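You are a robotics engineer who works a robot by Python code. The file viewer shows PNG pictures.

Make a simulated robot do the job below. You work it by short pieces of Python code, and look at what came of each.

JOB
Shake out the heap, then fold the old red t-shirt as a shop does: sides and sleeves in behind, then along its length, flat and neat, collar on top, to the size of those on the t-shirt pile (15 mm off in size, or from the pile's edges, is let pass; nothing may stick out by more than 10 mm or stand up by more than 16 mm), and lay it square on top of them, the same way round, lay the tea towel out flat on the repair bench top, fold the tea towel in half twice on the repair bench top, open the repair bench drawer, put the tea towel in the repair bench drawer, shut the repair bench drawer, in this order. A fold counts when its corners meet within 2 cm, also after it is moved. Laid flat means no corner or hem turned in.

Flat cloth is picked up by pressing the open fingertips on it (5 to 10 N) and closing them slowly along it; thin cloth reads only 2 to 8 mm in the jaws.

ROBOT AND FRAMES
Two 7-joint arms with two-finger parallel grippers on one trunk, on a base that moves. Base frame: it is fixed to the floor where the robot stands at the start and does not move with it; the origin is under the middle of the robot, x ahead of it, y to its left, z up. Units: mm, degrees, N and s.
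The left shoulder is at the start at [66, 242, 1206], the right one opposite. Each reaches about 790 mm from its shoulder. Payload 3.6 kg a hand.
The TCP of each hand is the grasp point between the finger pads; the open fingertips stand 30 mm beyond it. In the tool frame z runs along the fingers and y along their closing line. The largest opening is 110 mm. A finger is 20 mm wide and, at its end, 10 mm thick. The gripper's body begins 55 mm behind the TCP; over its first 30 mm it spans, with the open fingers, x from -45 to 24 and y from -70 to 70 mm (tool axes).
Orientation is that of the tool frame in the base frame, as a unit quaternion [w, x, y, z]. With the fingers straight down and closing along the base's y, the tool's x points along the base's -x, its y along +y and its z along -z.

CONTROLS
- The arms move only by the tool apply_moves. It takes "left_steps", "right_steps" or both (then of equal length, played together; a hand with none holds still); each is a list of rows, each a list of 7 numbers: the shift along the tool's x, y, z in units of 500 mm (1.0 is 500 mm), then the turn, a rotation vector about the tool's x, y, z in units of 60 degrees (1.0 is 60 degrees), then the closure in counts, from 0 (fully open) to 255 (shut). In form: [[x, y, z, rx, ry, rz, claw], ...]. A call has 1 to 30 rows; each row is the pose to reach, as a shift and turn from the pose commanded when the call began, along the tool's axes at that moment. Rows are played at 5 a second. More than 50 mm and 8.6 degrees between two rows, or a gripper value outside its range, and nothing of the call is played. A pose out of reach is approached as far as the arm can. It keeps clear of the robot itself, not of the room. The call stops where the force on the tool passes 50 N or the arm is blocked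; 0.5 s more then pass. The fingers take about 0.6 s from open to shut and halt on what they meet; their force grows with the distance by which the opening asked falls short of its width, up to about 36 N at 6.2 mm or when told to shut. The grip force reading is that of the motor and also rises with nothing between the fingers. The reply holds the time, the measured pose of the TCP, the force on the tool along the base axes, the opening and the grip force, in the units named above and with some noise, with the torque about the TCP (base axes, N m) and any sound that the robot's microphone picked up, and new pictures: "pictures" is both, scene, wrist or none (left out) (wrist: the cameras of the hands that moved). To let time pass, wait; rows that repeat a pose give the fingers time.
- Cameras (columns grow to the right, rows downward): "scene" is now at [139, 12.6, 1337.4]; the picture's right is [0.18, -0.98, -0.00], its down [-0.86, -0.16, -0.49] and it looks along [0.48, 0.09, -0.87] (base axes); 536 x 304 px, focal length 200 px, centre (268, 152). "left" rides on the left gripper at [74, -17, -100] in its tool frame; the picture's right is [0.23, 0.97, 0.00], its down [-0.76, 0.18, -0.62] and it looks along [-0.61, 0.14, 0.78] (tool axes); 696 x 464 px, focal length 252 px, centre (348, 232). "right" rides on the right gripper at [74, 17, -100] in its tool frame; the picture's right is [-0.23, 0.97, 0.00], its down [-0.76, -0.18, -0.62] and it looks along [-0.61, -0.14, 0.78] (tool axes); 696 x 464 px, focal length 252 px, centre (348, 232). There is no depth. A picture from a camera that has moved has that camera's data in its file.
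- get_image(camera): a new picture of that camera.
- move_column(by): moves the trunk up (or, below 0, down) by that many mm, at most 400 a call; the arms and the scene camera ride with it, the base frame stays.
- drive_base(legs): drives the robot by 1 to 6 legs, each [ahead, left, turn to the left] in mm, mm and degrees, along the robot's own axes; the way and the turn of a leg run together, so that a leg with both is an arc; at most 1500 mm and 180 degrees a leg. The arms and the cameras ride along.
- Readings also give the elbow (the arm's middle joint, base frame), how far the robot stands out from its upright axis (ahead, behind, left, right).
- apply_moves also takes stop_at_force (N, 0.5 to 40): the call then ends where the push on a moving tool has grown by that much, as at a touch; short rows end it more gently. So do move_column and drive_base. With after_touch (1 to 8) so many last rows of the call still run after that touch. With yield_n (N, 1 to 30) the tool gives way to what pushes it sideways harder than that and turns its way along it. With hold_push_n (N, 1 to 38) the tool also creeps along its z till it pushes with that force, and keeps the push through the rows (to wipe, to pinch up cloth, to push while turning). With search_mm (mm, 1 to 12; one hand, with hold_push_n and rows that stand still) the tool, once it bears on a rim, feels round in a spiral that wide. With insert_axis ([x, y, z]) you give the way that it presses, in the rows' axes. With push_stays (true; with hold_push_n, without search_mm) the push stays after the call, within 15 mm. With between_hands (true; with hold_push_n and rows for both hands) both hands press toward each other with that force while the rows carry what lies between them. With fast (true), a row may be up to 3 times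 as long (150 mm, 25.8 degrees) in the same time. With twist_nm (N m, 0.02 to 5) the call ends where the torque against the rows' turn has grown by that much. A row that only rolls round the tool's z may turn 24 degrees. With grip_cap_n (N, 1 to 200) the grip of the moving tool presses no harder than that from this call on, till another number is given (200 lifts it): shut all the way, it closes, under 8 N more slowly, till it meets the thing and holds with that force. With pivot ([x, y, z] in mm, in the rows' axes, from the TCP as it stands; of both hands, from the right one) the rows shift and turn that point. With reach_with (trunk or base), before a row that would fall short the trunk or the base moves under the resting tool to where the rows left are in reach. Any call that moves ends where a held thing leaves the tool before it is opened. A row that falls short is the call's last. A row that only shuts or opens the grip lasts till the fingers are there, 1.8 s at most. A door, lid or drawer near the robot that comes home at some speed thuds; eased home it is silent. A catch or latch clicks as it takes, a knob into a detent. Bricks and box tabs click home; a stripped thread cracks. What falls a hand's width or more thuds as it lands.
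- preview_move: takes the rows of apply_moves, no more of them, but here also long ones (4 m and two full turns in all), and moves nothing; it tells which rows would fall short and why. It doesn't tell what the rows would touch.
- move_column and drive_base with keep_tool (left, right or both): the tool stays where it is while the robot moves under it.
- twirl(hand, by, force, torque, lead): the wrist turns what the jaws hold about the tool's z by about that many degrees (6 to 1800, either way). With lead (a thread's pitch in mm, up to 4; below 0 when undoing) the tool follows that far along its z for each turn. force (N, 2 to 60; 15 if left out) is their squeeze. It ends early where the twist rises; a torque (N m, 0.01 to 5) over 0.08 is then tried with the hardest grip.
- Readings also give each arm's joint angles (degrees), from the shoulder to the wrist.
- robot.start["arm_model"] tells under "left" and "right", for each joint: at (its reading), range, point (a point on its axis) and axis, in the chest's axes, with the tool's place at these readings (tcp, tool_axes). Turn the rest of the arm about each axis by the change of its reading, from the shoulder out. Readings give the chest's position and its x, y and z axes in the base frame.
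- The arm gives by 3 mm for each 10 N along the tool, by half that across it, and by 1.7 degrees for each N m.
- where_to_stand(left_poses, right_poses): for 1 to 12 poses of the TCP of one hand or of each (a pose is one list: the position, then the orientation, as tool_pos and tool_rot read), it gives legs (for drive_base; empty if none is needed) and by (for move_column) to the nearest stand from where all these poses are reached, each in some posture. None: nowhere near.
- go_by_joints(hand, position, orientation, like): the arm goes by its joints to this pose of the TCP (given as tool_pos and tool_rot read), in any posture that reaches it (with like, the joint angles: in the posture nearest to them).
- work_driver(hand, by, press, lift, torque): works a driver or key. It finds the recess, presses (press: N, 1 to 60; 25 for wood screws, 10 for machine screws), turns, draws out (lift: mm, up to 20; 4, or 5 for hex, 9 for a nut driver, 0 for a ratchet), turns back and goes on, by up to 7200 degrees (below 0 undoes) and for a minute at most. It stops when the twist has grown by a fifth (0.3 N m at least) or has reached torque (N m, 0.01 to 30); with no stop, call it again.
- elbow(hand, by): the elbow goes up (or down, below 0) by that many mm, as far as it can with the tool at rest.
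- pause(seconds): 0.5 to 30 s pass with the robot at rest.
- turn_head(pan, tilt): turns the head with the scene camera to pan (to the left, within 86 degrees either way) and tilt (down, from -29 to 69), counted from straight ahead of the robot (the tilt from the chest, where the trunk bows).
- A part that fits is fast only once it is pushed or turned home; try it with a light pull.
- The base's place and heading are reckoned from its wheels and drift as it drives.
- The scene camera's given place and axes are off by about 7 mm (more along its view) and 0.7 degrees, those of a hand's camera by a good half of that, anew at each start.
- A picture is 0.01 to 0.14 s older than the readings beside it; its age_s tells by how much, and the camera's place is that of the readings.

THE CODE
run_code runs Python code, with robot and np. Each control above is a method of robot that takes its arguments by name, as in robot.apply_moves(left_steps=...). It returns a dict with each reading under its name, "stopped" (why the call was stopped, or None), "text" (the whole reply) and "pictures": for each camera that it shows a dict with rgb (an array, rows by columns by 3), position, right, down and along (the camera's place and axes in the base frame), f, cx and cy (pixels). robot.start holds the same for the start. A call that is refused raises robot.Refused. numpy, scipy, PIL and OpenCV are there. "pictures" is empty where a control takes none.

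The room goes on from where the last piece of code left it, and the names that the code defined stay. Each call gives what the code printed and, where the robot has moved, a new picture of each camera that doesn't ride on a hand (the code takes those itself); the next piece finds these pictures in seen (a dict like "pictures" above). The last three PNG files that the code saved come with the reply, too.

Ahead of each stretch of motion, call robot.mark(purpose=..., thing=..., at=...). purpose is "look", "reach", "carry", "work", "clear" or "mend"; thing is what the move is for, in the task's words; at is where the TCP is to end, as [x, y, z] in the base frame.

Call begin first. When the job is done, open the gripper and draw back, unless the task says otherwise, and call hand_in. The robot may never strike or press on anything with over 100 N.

Request:
begin()

```text
The code runs in /workdir/runs/start0.
clock: 0.0
left_tool_pos: [498.4, 101.6, 1167.0]
left_tool_rot: [-0.001, 0.004, 1.0, 0.0]
left_force: [0.0, 0.0, 0.0]
left_wrist_torque: [0.0, 0.0, 0.0]
left_gripper_width: 110.0
left_gripper_force: 0.1
left_joint angles: [118.2, 24.1, -92.2, 86.1, 149.9, -120.6, 103.8]
left_elbow: [343.9, 342.1, 1310.0]
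right_tool_pos: [332.8, -239.8, 1152.7]
right_tool_rot: [0.003, -0.001, 1.0, 0.0]
right_force: [0.0, 0.0, 0.0]
right_wrist_torque: [0.0, 0.0, 0.0]
right_gripper_width: 110.0
right_gripper_force: 0.1
right_joint angles: [110.7, 60.5, -73.9, 132.0, -115.6, 133.5, -153.7]
right_elbow: [237.9, -499.1, 1255.1]
trunk travel left (down, up): [-321.0, 442.0]
robot x, y, heading: [0.5, -0.0, -0.1]
stands out: [560.0, 270.0, 410.0, 570.0]
chest position: [47.0, -0.1, 1208.2]
chest axes: [[0.9916, 0.0, -0.1294], [0.0, 1.0, 0.0001], [0.1294, -0.0001, 0.9916]]
head pan, tilt: [10.5, 60.8]
at 0 s; pictures: scene
```

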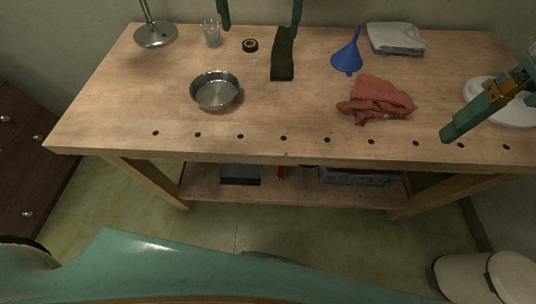

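```python
from PIL import Image
import json
print(robot.start.keys())
for k,v in robot.start.items():
    if k not in('pictures','text'): print(k,v)
def save(p,name,scale=1):
    im=Image.fromarray(p['rgb'])
    if scale!=1: im=im.resize((int(im.width*scale),int(im.height*scale)),Image.LANCZOS)
    im.save(name)
P0={}
for c in ['scene','left','right']:
    r=robot.get_image(camera=c)
    p=r['pictures'][c]; P0[c]=p
    print(c,{k:v for k,v in p.items() if k!='rgb'})
    save(p,c+'0.png',3 if c=='scene' else 2)
```

```text
dict_keys(['stopped', 'text', 'clock', 'left_tool_pos', 'left_tool_rot', 'left_force', 'left_wrist_torque', 'left_gripper_width', 'left_gripper_force', 'left_joint angles', 'left_elbow', 'right_tool_pos', 'right_tool_rot', 'right_force', 'right_wrist_torque', 'right_gripper_width', 'right_gripper_force', 'right_joint angles', 'right_elbow', 'trunk travel left (down, up)', 'robot x, y, heading', 'stands out', 'chest position', 'chest axes', 'head pan, tilt', 'pictures', 'arm_model'])
stopped None
clock 0.0
left_tool_pos [498.4, 101.6, 1167.0]
left_tool_rot [-0.001, 0.004, 1.0, 0.0]
left_force [0.0, 0.0, 0.0]
left_wrist_torque [0.0, 0.0, 0.0]
left_gripper_width 110.0
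left_gripper_force 0.1
left_joint angles [118.2, 24.1, -92.2, 86.1, 149.9, -120.6, 103.8]
left_elbow [343.9, 342.1, 1310.0]
right_tool_pos [332.8, -239.8, 1152.7]
right_tool_rot [0.003, -0.001, 1.0, 0.0]
right_force [0.0, 0.0, 0.0]
right_wrist_torque [0.0, 0.0, 0.0]
right_gripper_width 110.0
right_gripper_force 0.1
right_joint angles [110.7, 60.5, -73.9, 132.0, -115.6, 133.5, -153.7]
right_elbow [237.9, -499.1, 1255.1]
trunk travel left (down, up) [-321.0, 442.0]
robot x, y, heading [0.5, -0.0, -0.1]
stands out [560.0, 270.0, 410.0, 570.0]
chest position [47.0, -0.1, 1208.2]
chest axes [[0.9916, 0.0, -0.1294], [0.0, 1.0, 0.0001], [0.1294, -0.0001, 0.9916]]
head pan, tilt [10.5, 60.8]
arm_model {'left': {'at': [118.23, 24.05, -92.16, 86.09, 149.9, -120.59, 103.77], 'range': [[-66.0, 170.0], [-23.0, 147.0], [-147.0, 147.0], [2.0, 144.0], [-164.0, 164.0], [-164.0, 164.0], [-172.0, 172.0]], 'point': [[19.4, 173.8, 0.2], [19.4, 241.8, 0.2], [94.6, 280.0, 40.6], [281.3, 342.4, 139.7], [343.6, 274.7, 169.4], [427.9, 101.8, 206.3], [435.0, 101.8, 151.8]], 'axis': [[0.0, -1.0, 0.0001], [-0.4734, 0.0001, 0.8808], [-0.8044, -0.4076, -0.4323], [0.4595, 0.0343, -0.8875], [-0.4305, 0.8826, -0.1888], [-0.897, 0.2122, 0.3879], [-0.1287, 0.0004, 0.9917]], 'slides': [False, False, False, False, False, False, False], 'tcp': [452.4, 101.8, 17.9], 'tool_axes': [[-0.9917, 0.0069, -0.1287], [0.0069, 1.0, 0.0005], [0.1287, -0.0004, -0.9917]]}, 'right': {'at': [110.73, 60.45, -73.92, 131.97, -115.59, 133.48, -153.69], 'range': [[-66.0, 170.0], [-23.0, 147.0], [-147.0, 147.0], [2.0, 144.0], [-164.0, 164.0], [-164.0, 164.0], [-172.0, 172.0]], 'point': [[19.3, -173.6, 0.2], [19.3, -241.6, 0.2], [62.5, -323.0, 16.6], [183.1, -499.2, 71.0], [224.9, -422.7, 112.9], [264.0, -239.8, 170.8], [271.5, -239.8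, 116.3]], 'axis': [[0.0, -1.0, 0.0001], [0.3545, -0.0001, -0.9351], [0.4611, -0.8699, 0.1749], [-0.5659, -0.1365, 0.8131], [0.1999, 0.9341, 0.2959], [-0.3131, 0.7759, -0.5476], [0.1359, 0.0003, -0.9907]], 'slides': [False, False, False, False, False, False, False], 'tcp': [289.9, -239.8, -17.4], 'tool_axes': [[-0.9907, -0.0012, -0.1359], [-0.0012, 1.0, 0.0001], [0.1359, 0.0003, -0.9907]]}}
scene {'position': array([ 139. ,   12.6, 1337.4]), 'right': array([ 1.827e-01, -9.832e-01, -2.000e-04]), 'down': array([-0.8586, -0.1594, -0.4872]), 'along': array([ 0.479 ,  0.0892, -0.8733]), 'f': 200.0, 'cx': 268.0, 'cy': 152.0, 'age_s': 0.091}
left {'position': array([ 425.6,   84.4, 1268. ]), 'right': array([-0.2205,  0.9754,  0.0014]), 'down': array([0.7633, 0.1716, 0.6228]), 'along': array([ 0.6073,  0.1383, -0.7823]), 'f': 251.6, 'cx': 348.0, 'cy': 232.0, 'age_s': 0.113}
right {'position': array([ 258.3, -223.1, 1251.4]), 'right': array([0.226 , 0.9741, 0.0034]), 'down': array([ 0.7576, -0.178 ,  0.628 ]), 'along': array([ 0.6123, -0.1394, -0.7783]), 'f': 251.6, 'cx': 348.0, 'cy': 232.0, 'age_s': 0.112}
at 0 s; pictures: scene0.png, left0.png, right0.png
```

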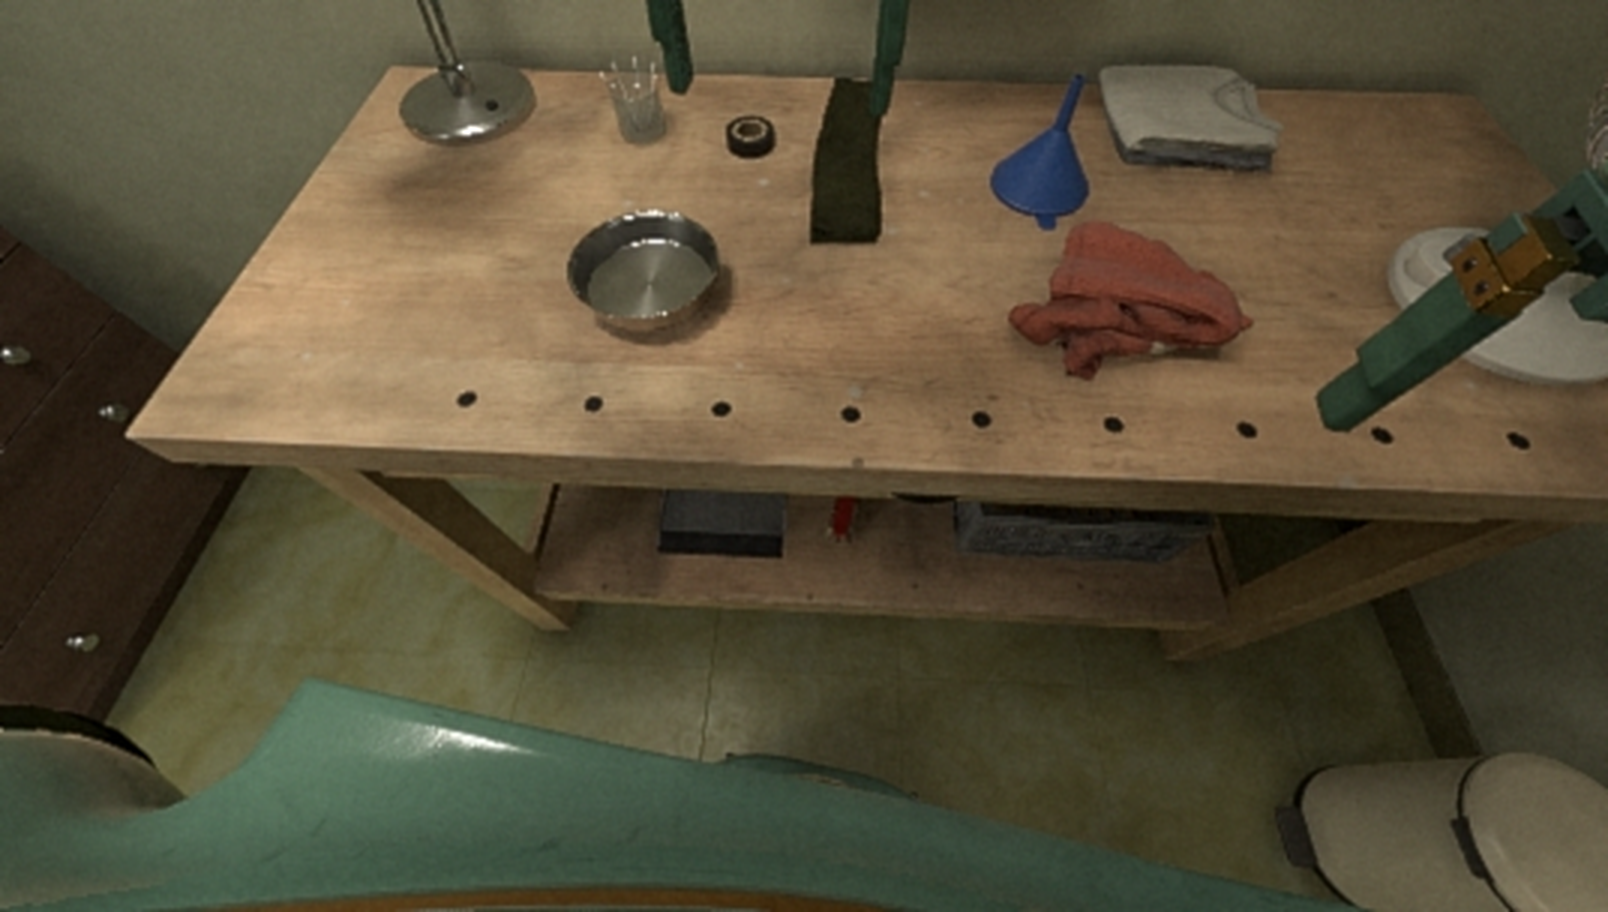

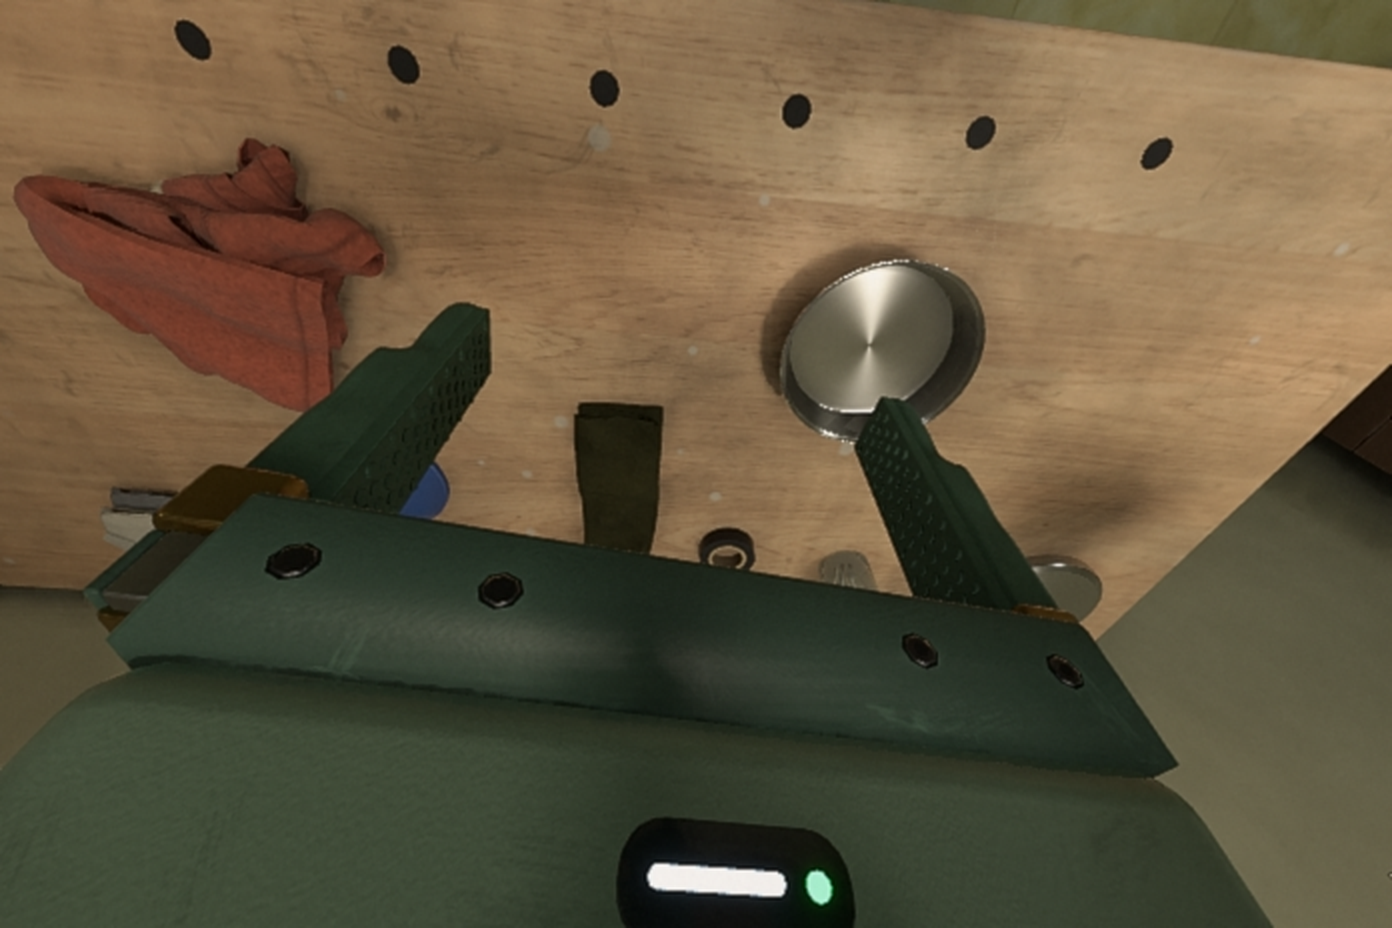

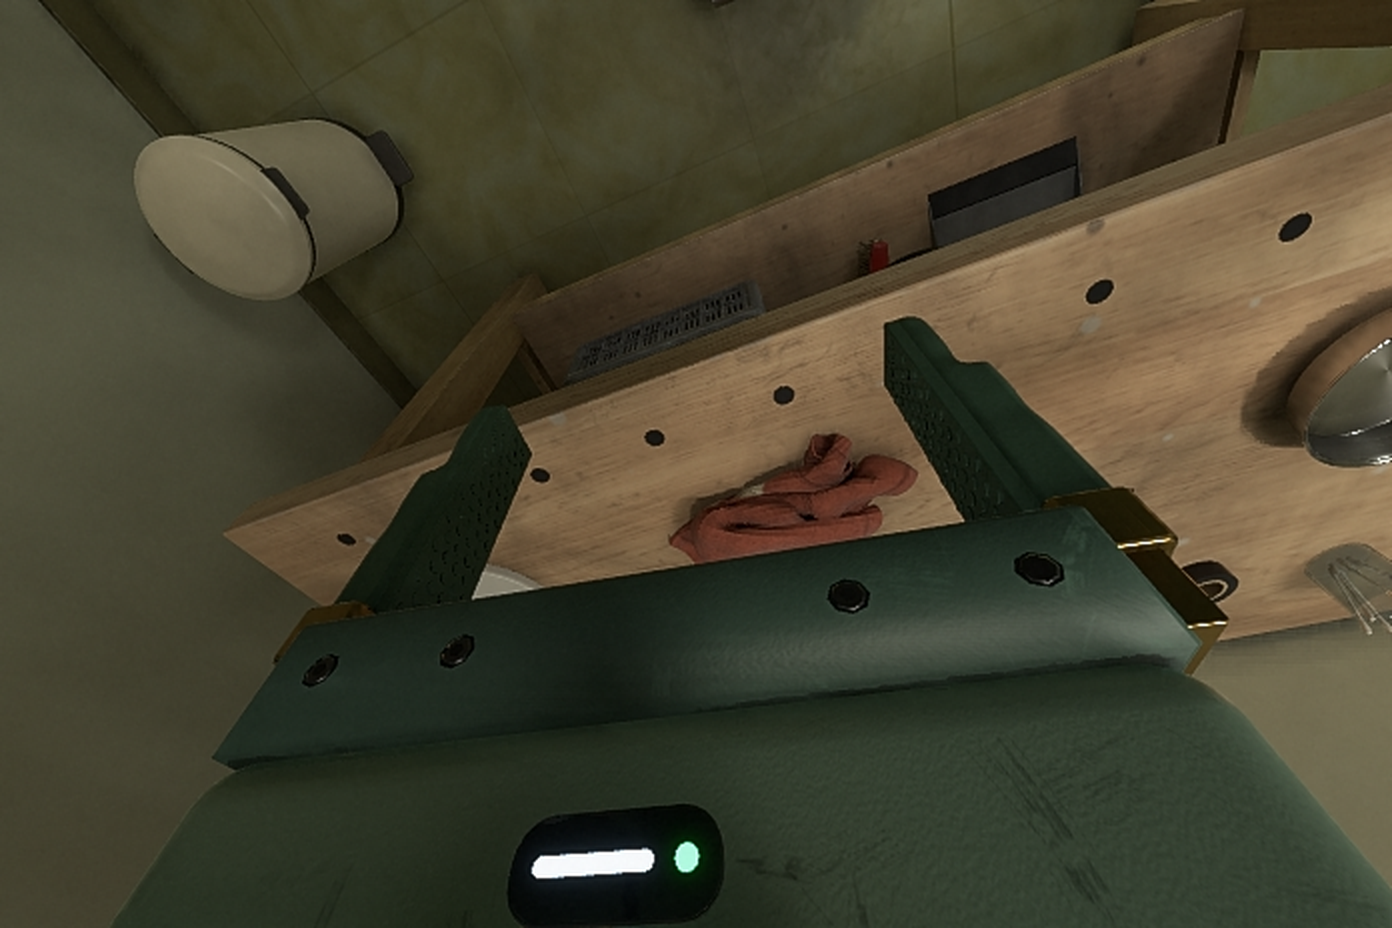

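```python
import cv2
from scipy.spatial.transform import Rotation as Rot
def ray(p,u,v):
    d=p['along']+p['right']*(u-p['cx'])/p['f']+p['down']*(v-p['cy'])/p['f']
    return np.array(p['position'],float),d/np.linalg.norm(d)
def onz(p,u,v,z):
    o,d=ray(p,u,v); return o+d*(z-o[2])/d[2]
def proj(p,X):
    X=np.asarray(X,float)-p['position']
    w=X@p['along']
    return np.stack([p['cx']+p['f']*(X@p['right'])/w,p['cy']+p['f']*(X@p['down'])/w],-1)
def tri(obs):
    A=np.zeros((3,3));b=np.zeros(3)
    for p,u,v in obs:
        o,d=ray(p,u,v);M=np.eye(3)-np.outer(d,d);A+=M;b+=M@o
    X=np.linalg.solve(A,b)
    return X,[round(float(np.linalg.norm(np.cross(X-ray(p,u,v)[0],ray(p,u,v)[1]))),1) for p,u,v in obs]
S=[(466,399),(593,404),(721,409),(850,414),(981,419),(1113,425),(1246,430),(1382,435),(1518,440)]
L=[(1156,153),(980,132),(796,110),(604,88),(403,64),(192,39),None,None,None]
R=[None,None,(1294,227),(1099,291),None,(783,395),(654,437),(540,475),None]
for s,l,r in zip(S,L,R):
    o=[(P0['scene'],s[0]/3,s[1]/3)]
    if l:o.append((P0['left'],l[0]/2,l[1]/2))
    if r:o.append((P0['right'],r[0]/2,r[1]/2))
    if len(o)>1:
        X,e=tri(o);print(X.round(1),e, tri(o[1:])[0].round(1) if len(o)==3 else '')
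```

```text
[403.  396.9 864.1] [5.9, 5.9] 
[419.  274.3 863.1] [5.0, 5.0] 
[432.  148.6 883. ] [9.7, 3.1, 7.0] [434.5 149.5 890.1]
[447.8  30.8 884. ] [9.5, 2.4, 7.7] [450.4  32.7 891. ]
[466.2 -93.9 866.1] [0.3, 0.3] 
[ 478.5 -203.3  886.8] [10.0, 1.3, 9.5] [ 481.  -199.4  894. ]
[ 488.9 -315.8  895.1] [9.9, 9.9] 
[ 500.1 -424.3  902.5] [10.5, 10.5]
at 0 s; pictures: none, as the robot has not moved
```

```python
from PIL import ImageDraw
def topdown(p,z,xr,yr,s=1.0,grid=50,name=None,marks=None):
    # image: up = +x, left = +y
    H=int((xr[1]-xr[0])*s);W=int((yr[1]-yr[0])*s)
    xs=xr[1]-(np.arange(H)+.5)/s; ys=yr[1]-(np.arange(W)+.5)/s
    X=np.stack([np.repeat(xs[:,None],W,1),np.repeat(ys[None,:],H,0),np.full((H,W),z)],-1)
    uv=proj(p,X).astype(np.float32)
    bad=((X-p['position'])@p['along'])<1
    uv[bad]=-100
    im=cv2.remap(p['rgb'],uv[...,0]-.5,uv[...,1]-.5,cv2.INTER_CUBIC)
    I=Image.fromarray(im)
    if grid:
        d=ImageDraw.Draw(I,'RGBA')
        for x in np.arange(np.ceil(xr[0]/grid)*grid,xr[1],grid):
            r=(xr[1]-x)*s; d.line([(0,r),(W,r)],fill=(0,255,255,60)); d.text((2,r),str(int(x)),fill=(255,255,0,255))
        for y in np.arange(np.ceil(yr[0]/grid)*grid,yr[1],grid):
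            c=(yr[1]-y)*s; d.line([(c,0),(c,H)],fill=(0,255,255,60)); d.text((c+2,2),str(int(y)),fill=(255,255,0,255))
        if marks is not None:
            for m in marks:
                c=(yr[1]-m[1])*s;r=(xr[1]-m[0])*s; d.ellipse([c-3,r-3,c+3,r+3],outline=(0,0,255,255))
    if name: I.save(name)
    return I
topdown(P0['scene'],875,(250,1200),(-900,800),0.9,100,'a.png')
topdown(P0['left'],875,(250,1200),(-900,800),0.9,100,'b.png')
im=Image.fromarray(P0['scene']['rgb']).crop((250,10,440,135)).resize((1520,1000),Image.LANCZOS); im.save('c.png')
```

```text
at 0 s; pictures: a.png, b.png, c.png
```

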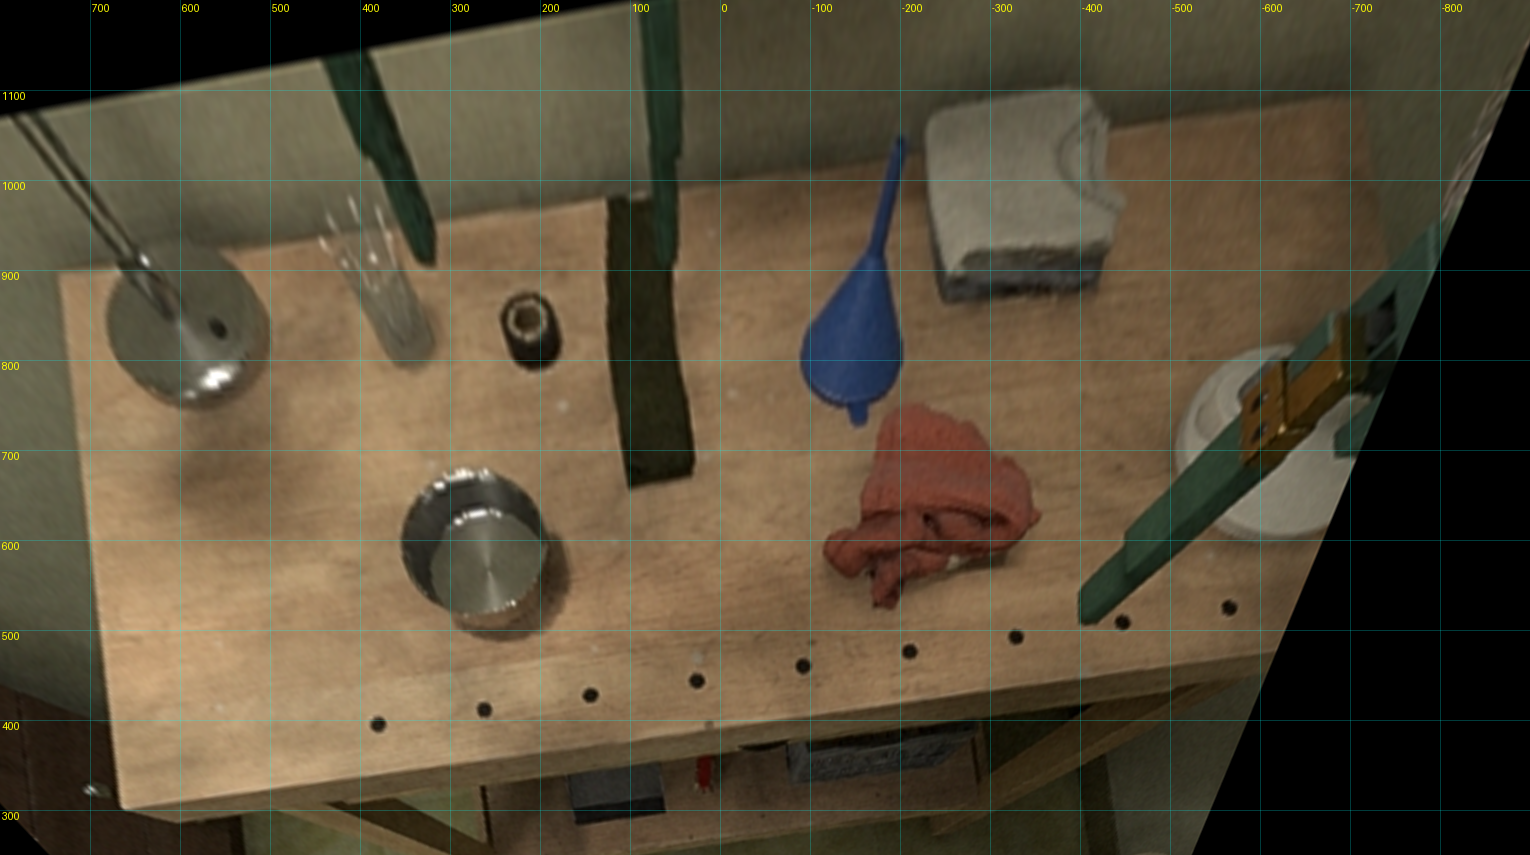

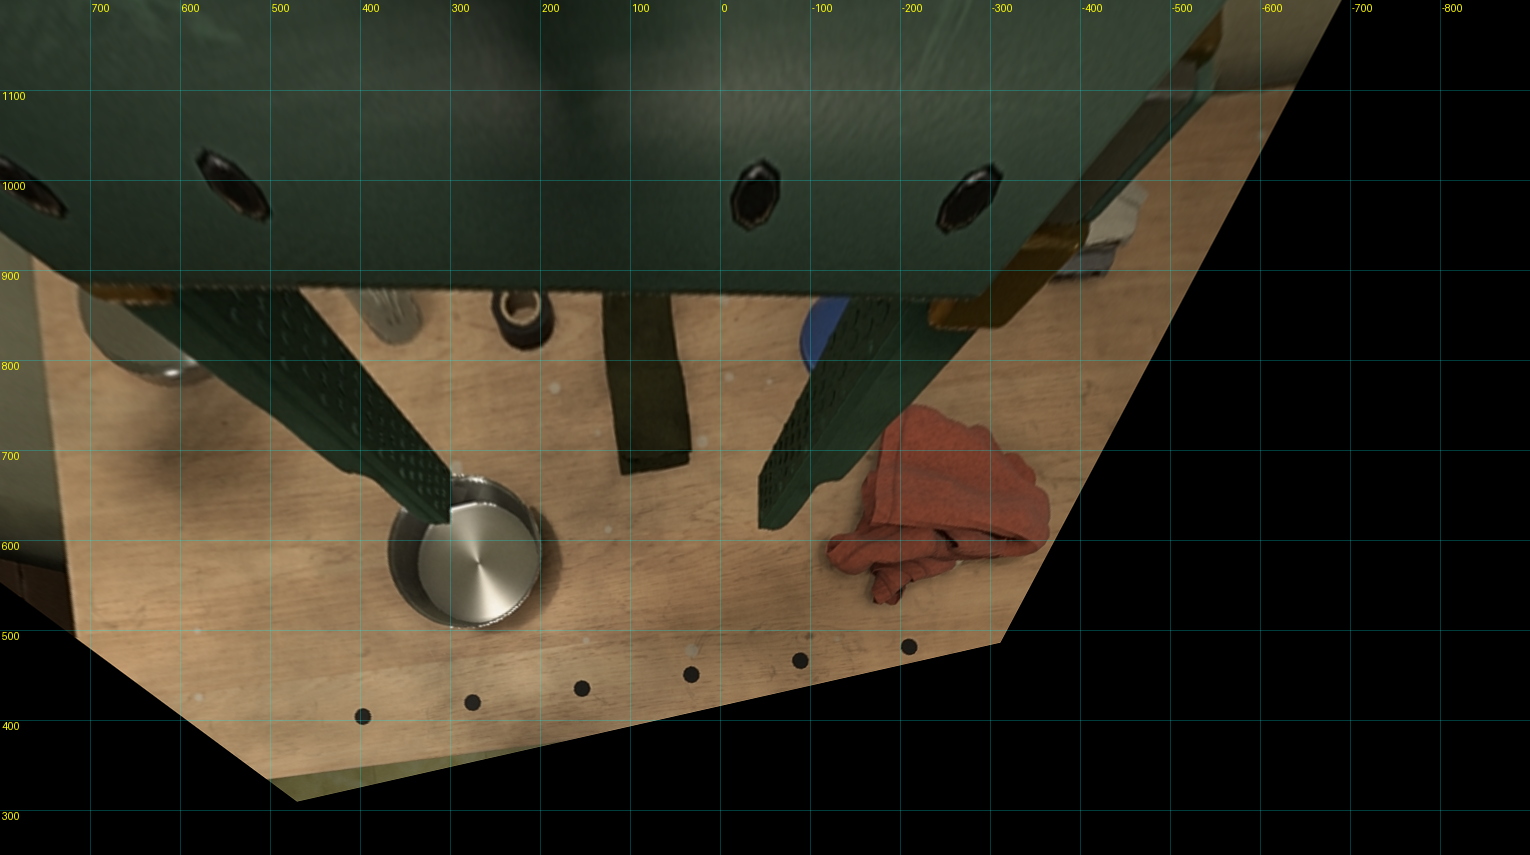

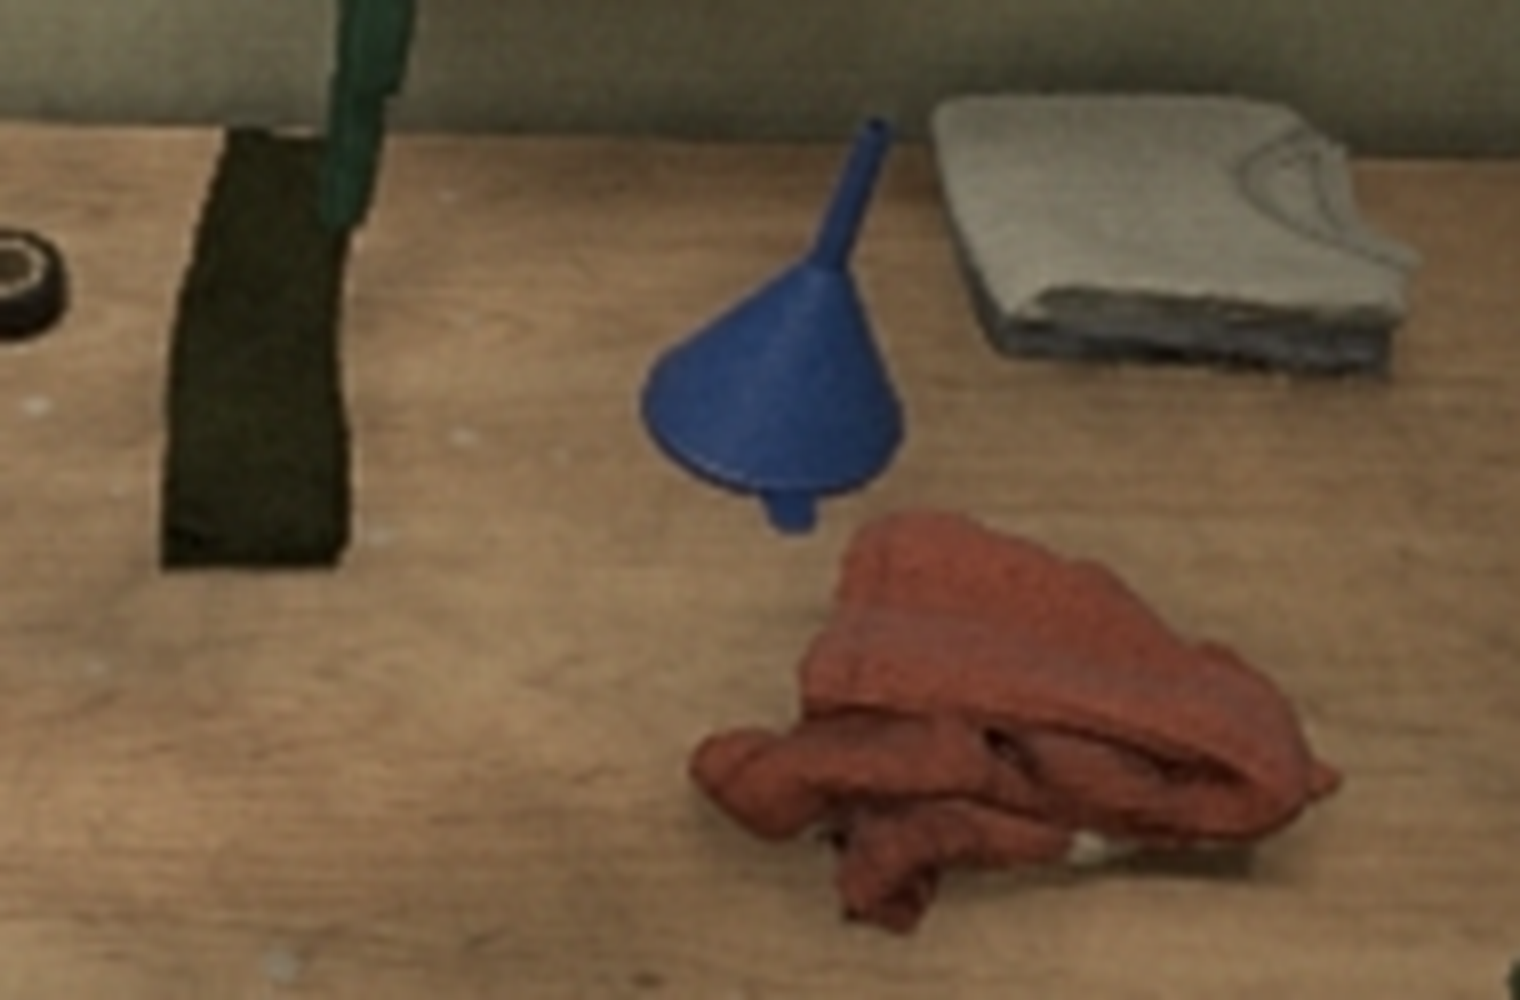

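```python
robot.mark(purpose="look",thing="repair bench top",at=[498,102,1167])
r=robot.turn_head(pan=-12,tilt=30)
print(r['text'])
P1=r['pictures']['scene']; save(P1,'a.png',3)
```

```text
clock: 1.4
left_tool_pos: [498.4, 101.6, 1167.0]
left_tool_rot: [-0.001, 0.004, 1.0, 0.0]
left_force: [0.0, 0.0, 0.0]
left_wrist_torque: [0.0, 0.0, 0.0]
left_gripper_width: 110.0
left_gripper_force: 0.1
left_joint angles: [118.2, 24.0, -92.2, 86.1, 149.9, -120.6, 103.8]
left_elbow: [343.9, 342.1, 1310.0]
right_tool_pos: [332.8, -239.8, 1152.7]
right_tool_rot: [0.003, -0.001, 1.0, 0.0]
right_force: [0.1, 0.0, 0.1]
right_wrist_torque: [0.0, 0.02, 0.0]
right_gripper_width: 110.0
right_gripper_force: 0.1
right_joint angles: [110.7, 60.5, -73.9, 132.0, -115.6, 133.5, -153.7]
right_elbow: [237.9, -499.1, 1255.1]
trunk travel left (down, up): [-321.0, 442.0]
robot x, y, heading: [0.5, -0.0, -0.1]
stands out: [560.0, 270.0, 410.0, 570.0]
chest position: [47.0, -0.1, 1208.2]
chest axes: [[0.9916, 0.0, -0.1294], [0.0, 1.0, 0.0001], [0.1294, -0.0001, 0.9916]]
head pan, tilt: [-12.0, 30.0]
at 1 s; pictures: scene, a.png
```

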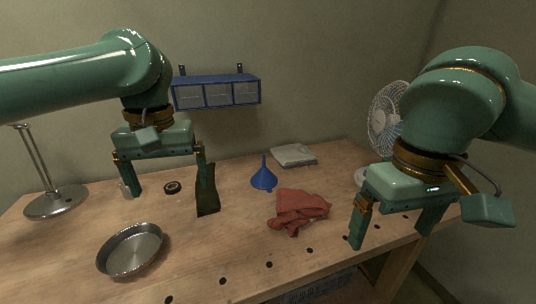

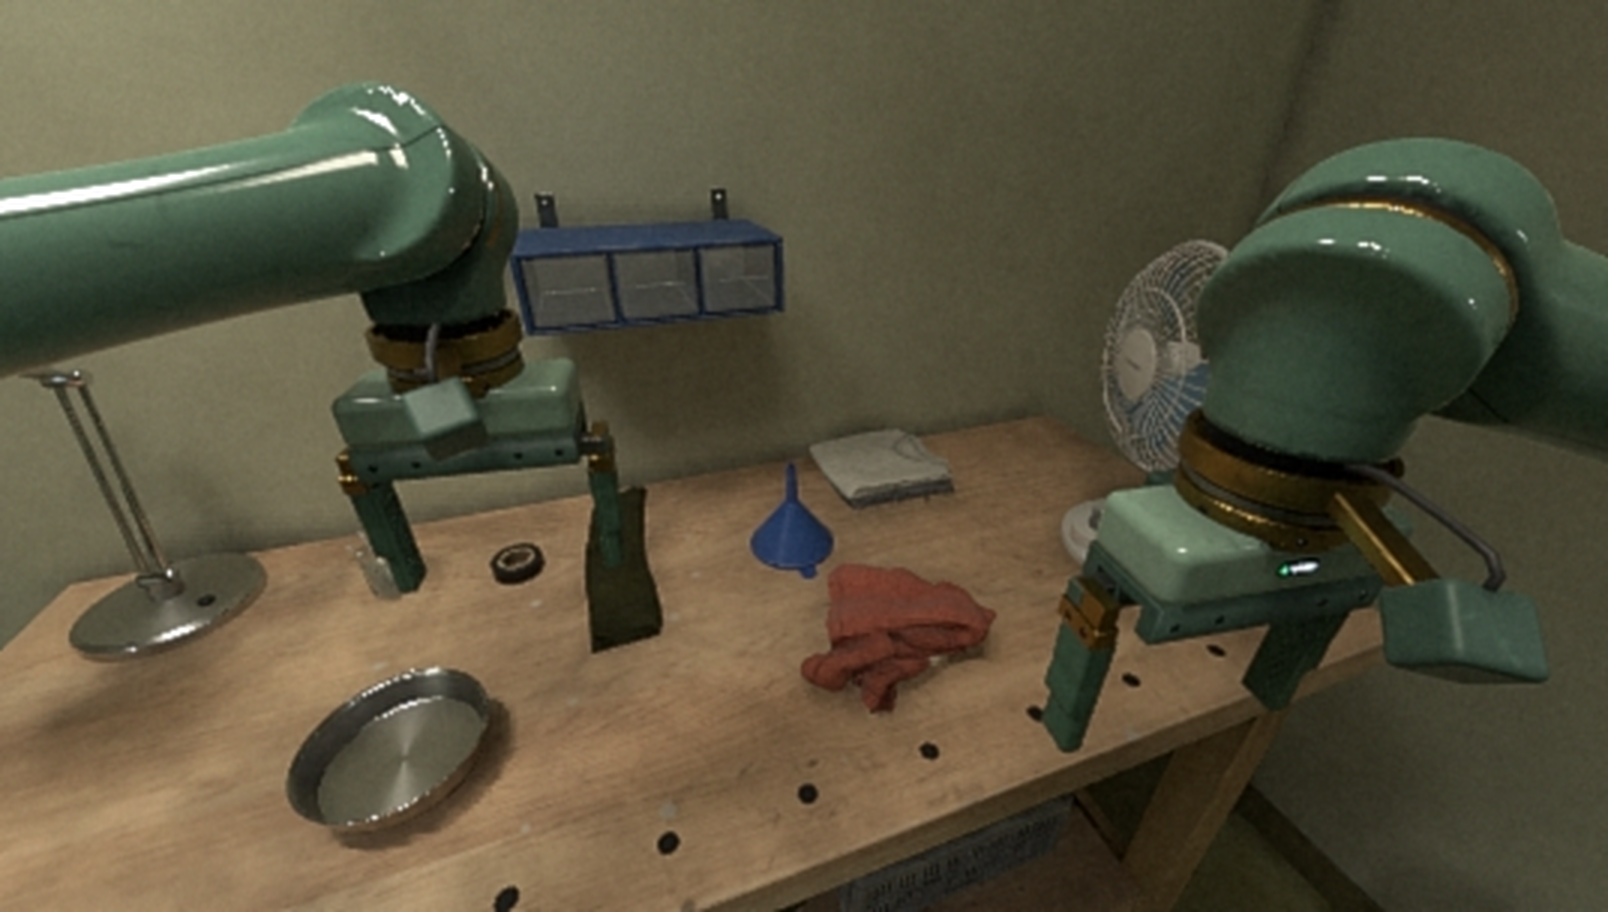

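```python
def q2R(q): return Rot.from_quat([q[1],q[2],q[3],q[0]])
def R2q(R):
    x,y,z,w=R.as_quat(); return [float(w),float(x),float(y),float(z)]
DOWN=q2R([0,0,1,0])
def ori(yaw=0,pitch=0,roll=0):
    # pitch>0: fingers lean forward (tips point away from robot); roll>0: tips point to the left; then yaw about vertical
    return Rot.from_euler('z',yaw,degrees=True)*Rot.from_euler('x',roll,degrees=True)*Rot.from_euler('y',-pitch,degrees=True)*DOWN
print(ori(0,30,0).apply([0,0,1]),ori(0,0,30).apply([0,0,1]))
def pose(p,R): return [float(a) for a in p]+R2q(R)
for nm,l,rr in [
 ('work',[pose([470,50,905],ori(7)),pose([720,0,905],ori(7)),pose([600,-250,905],ori(7))],[pose([500,-400,905],ori(7)),pose([750,-400,905],ori(7)),pose([600,-100,905],ori(7))]),
 ('pile down',[pose([950,-240,950],ori(7))],[pose([970,-420,950],ori(7))]),
 ('pile 45',[pose([950,-240,950],ori(7,45))],[pose([970,-420,950],ori(7,45))]),
 ('pile near 60',[pose([890,-260,950],ori(7,60))],[pose([900,-400,950],ori(7,60))]),
 ('pile R',None,[pose([970,-420,950],ori(7))]),
 ]:
    kw={}
    if l:kw['left_poses']=l
    if rr:kw['right_poses']=rr
    r=robot.where_to_stand(**kw); print(nm,r['text'] if 'text' in r else r)
```

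```text
[ 0.5        0.        -0.8660254] [ 0.         0.5       -0.8660254]
work legs: [[150.0, -75.0, 0.0]]
by: -100.0
pile down legs: None
by: None
pile 45 legs: [[225.0, -300.0, 0.0]]
by: -100.0
pile near 60 legs: [[225.0, -300.0, 0.0]]
by: -100.0
pile R legs: [[225.0, -375.0, 0.0], [0.0, 0.0, 60.0]]
by: -100.0
at 1 s; pictures: scene
```

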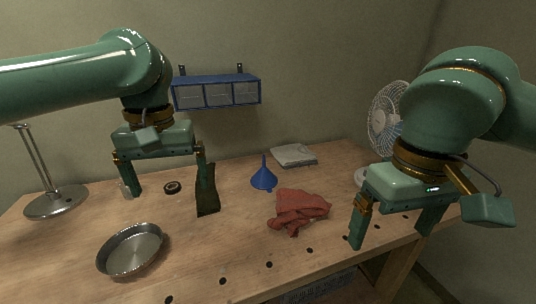

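```python
s=P0['scene']
for nm,(u,v),z in [('wall1',(1375,600),0),('wall2',(1440,755),0),('legL',(565,630),0),('legR',(1175,660),0),('binpedal',(1285,830),20),('bin',(1320,770),0),('basefront',(730,757),250),('handle',(925,499),780),('corner far right',(1478,96),875),('corner near left',(128,436),875),('corner far left',(390,68),875)]:
    print(nm,onz(s,u/3,v/3,z).round())
print('corner',onz(P1,1040/3,418/3,875).round(), onz(P0['right'],223/2,531/2,875).round())
for nm,(u,v) in [('hub',(1135,365)),('fan left',(1102,370)),('fan top',(1200,240)),('fan bottom',(1160,472))]:
    o,d=ray(P1,u/3,v/3); print(nm,[(o+d*(x-o[0])/d[0]).round() for x in (650,720,790)])
for nm,(u,v) in [('box br',(783,310)),('box tr',(783,238)),('box bl',(527,333))]:
    o,d=ray(P1,u/3,v/3); print(nm,[(o+d*(x-o[0])/d[0]).round() for x in (900,950,1000)])
AM=robot.start['arm_model']
def fk(hand,q):
    m=AM[hand]; R=np.eye(3); t=np.zeros(3); pts=[]
    for i in range(7):
        p=np.array(m['point'][i]); a=np.array(m['axis'][i])
        pts.append(R@p+t)
        Ri=Rot.from_rotvec(a/np.linalg.norm(a)*np.radians(q[i]-m['at'][i])).as_matrix()
        t=R@(p-Ri@p)+t; R=R@Ri
    return R@np.array(m['tcp'])+t, R@np.array(m['tool_axes']).T, np.array(pts)
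for h in('left','right'):
    pts=np.array(AM[h]['point']); print(h,np.linalg.norm(pts[3]-pts[1]),np.linalg.norm(pts[5]-pts[3]),np.linalg.norm(AM[h]['tcp']-pts[5]))
```

```text
wall1 [  742. -1182.     0.]
wall2 [  432. -1224.     0.]
legL [346. 586.   0.]
legR [ 525. -725.    0.]
binpedal [ 240. -881.   20.]
bin [ 360. -983.    0.]
basefront [164. 140. 250.]
handle [418. -61. 780.]
corner far right [1093. -719.  875.]
corner near left [302. 661. 875.]
corner far left [891. 734. 875.]
corner [1076. -673.  875.] [ 528. -805.  875.]
hub [array([ 650., -462., 1162.]), array([ 720., -526., 1130.]), array([ 790., -589., 1098.])]
fan left [array([ 650., -425., 1160.]), array([ 720., -484., 1128.]), array([ 790., -542., 1095.])]
fan top [array([ 650., -492., 1281.]), array([ 720., -560., 1266.]), array([ 790., -628., 1251.])]
fan bottom [array([ 650., -536., 1027.]), array([ 720., -611.,  976.]), array([ 790., -686.,  924.])]
box br [array([ 900., -149., 1165.]), array([ 950., -158., 1150.]), array([1000., -167., 1136.])]
box tr [array([ 900., -151., 1252.]), array([ 950., -160., 1243.]), array([1000., -169., 1234.])]
box bl [array([ 900.,  156., 1157.]), array([ 950.,  168., 1141.]), array([1000.,  180., 1126.])]
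left 313.3244644134894 289.5090326742846 189.9863416143382
right 313.370132590839 289.4705684521312 189.97381398498058
at 1 s; pictures: none, as the robot has not moved
```

```python
robot.mark(purpose="reach",thing="old red t-shirt",at=[535,-439,1153])
r=robot.drive_base(legs=[[126,-252,7.4]])
print(r['stopped'])
r=robot.turn_head(pan=0,tilt=50)
print(r['text'])
def snap(cams=('scene','left','right'),n=1):
    out={}
    for c in cams:
        ps=[robot.get_image(camera=c)['pictures'][c] for i in range(n)]
        p=dict(ps[-1]); p['rgb']=np.mean([q['rgb'].astype(float) for q in ps],0).round().astype(np.uint8); out[c]=p
    return out
P2=snap(n=3)
save(P2['scene'],'a.png',3); save(P2['left'],'b.png',2); save(P2['right'],'c.png',2)
```

```text
None
clock: 5.4
left_tool_pos: [624.1, -72.8, 1166.5]
left_tool_rot: [-0.001, -0.064, 0.998, 0.0]
left_force: [0.0, 0.0, -0.1]
left_wrist_torque: [0.01, 0.0, 0.0]
left_gripper_width: 110.0
left_gripper_force: 0.1
left_joint angles: [118.2, 24.0, -92.2, 86.0, 149.9, -120.6, 103.7]
left_elbow: [438.9, 145.0, 1310.0]
right_tool_pos: [505.2, -433.3, 1152.6]
right_tool_rot: [0.003, -0.067, 0.998, 0.0]
right_force: [-0.4, 0.1, -0.2]
right_wrist_torque: [-0.02, -0.06, -0.01]
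right_gripper_width: 110.0
right_gripper_force: 0.0
right_joint angles: [110.7, 60.5, -73.9, 132.0, -115.6, 133.5, -153.7]
right_elbow: [445.9, -703.0, 1254.9]
trunk travel left (down, up): [-321.0, 442.0]
robot x, y, heading: [147.1, -239.0, 7.6]
stands out: [560.0, 320.0, 410.0, 570.0]
chest position: [190.1, -233.9, 1208.2]
chest axes: [[0.9827, 0.1324, -0.1294], [-0.1335, 0.991, 0.0001], [0.1282, 0.0172, 0.9916]]
head pan, tilt: [0.1, 50.0]
at 5 s; pictures: scene, a.png, b.png, c.png
```

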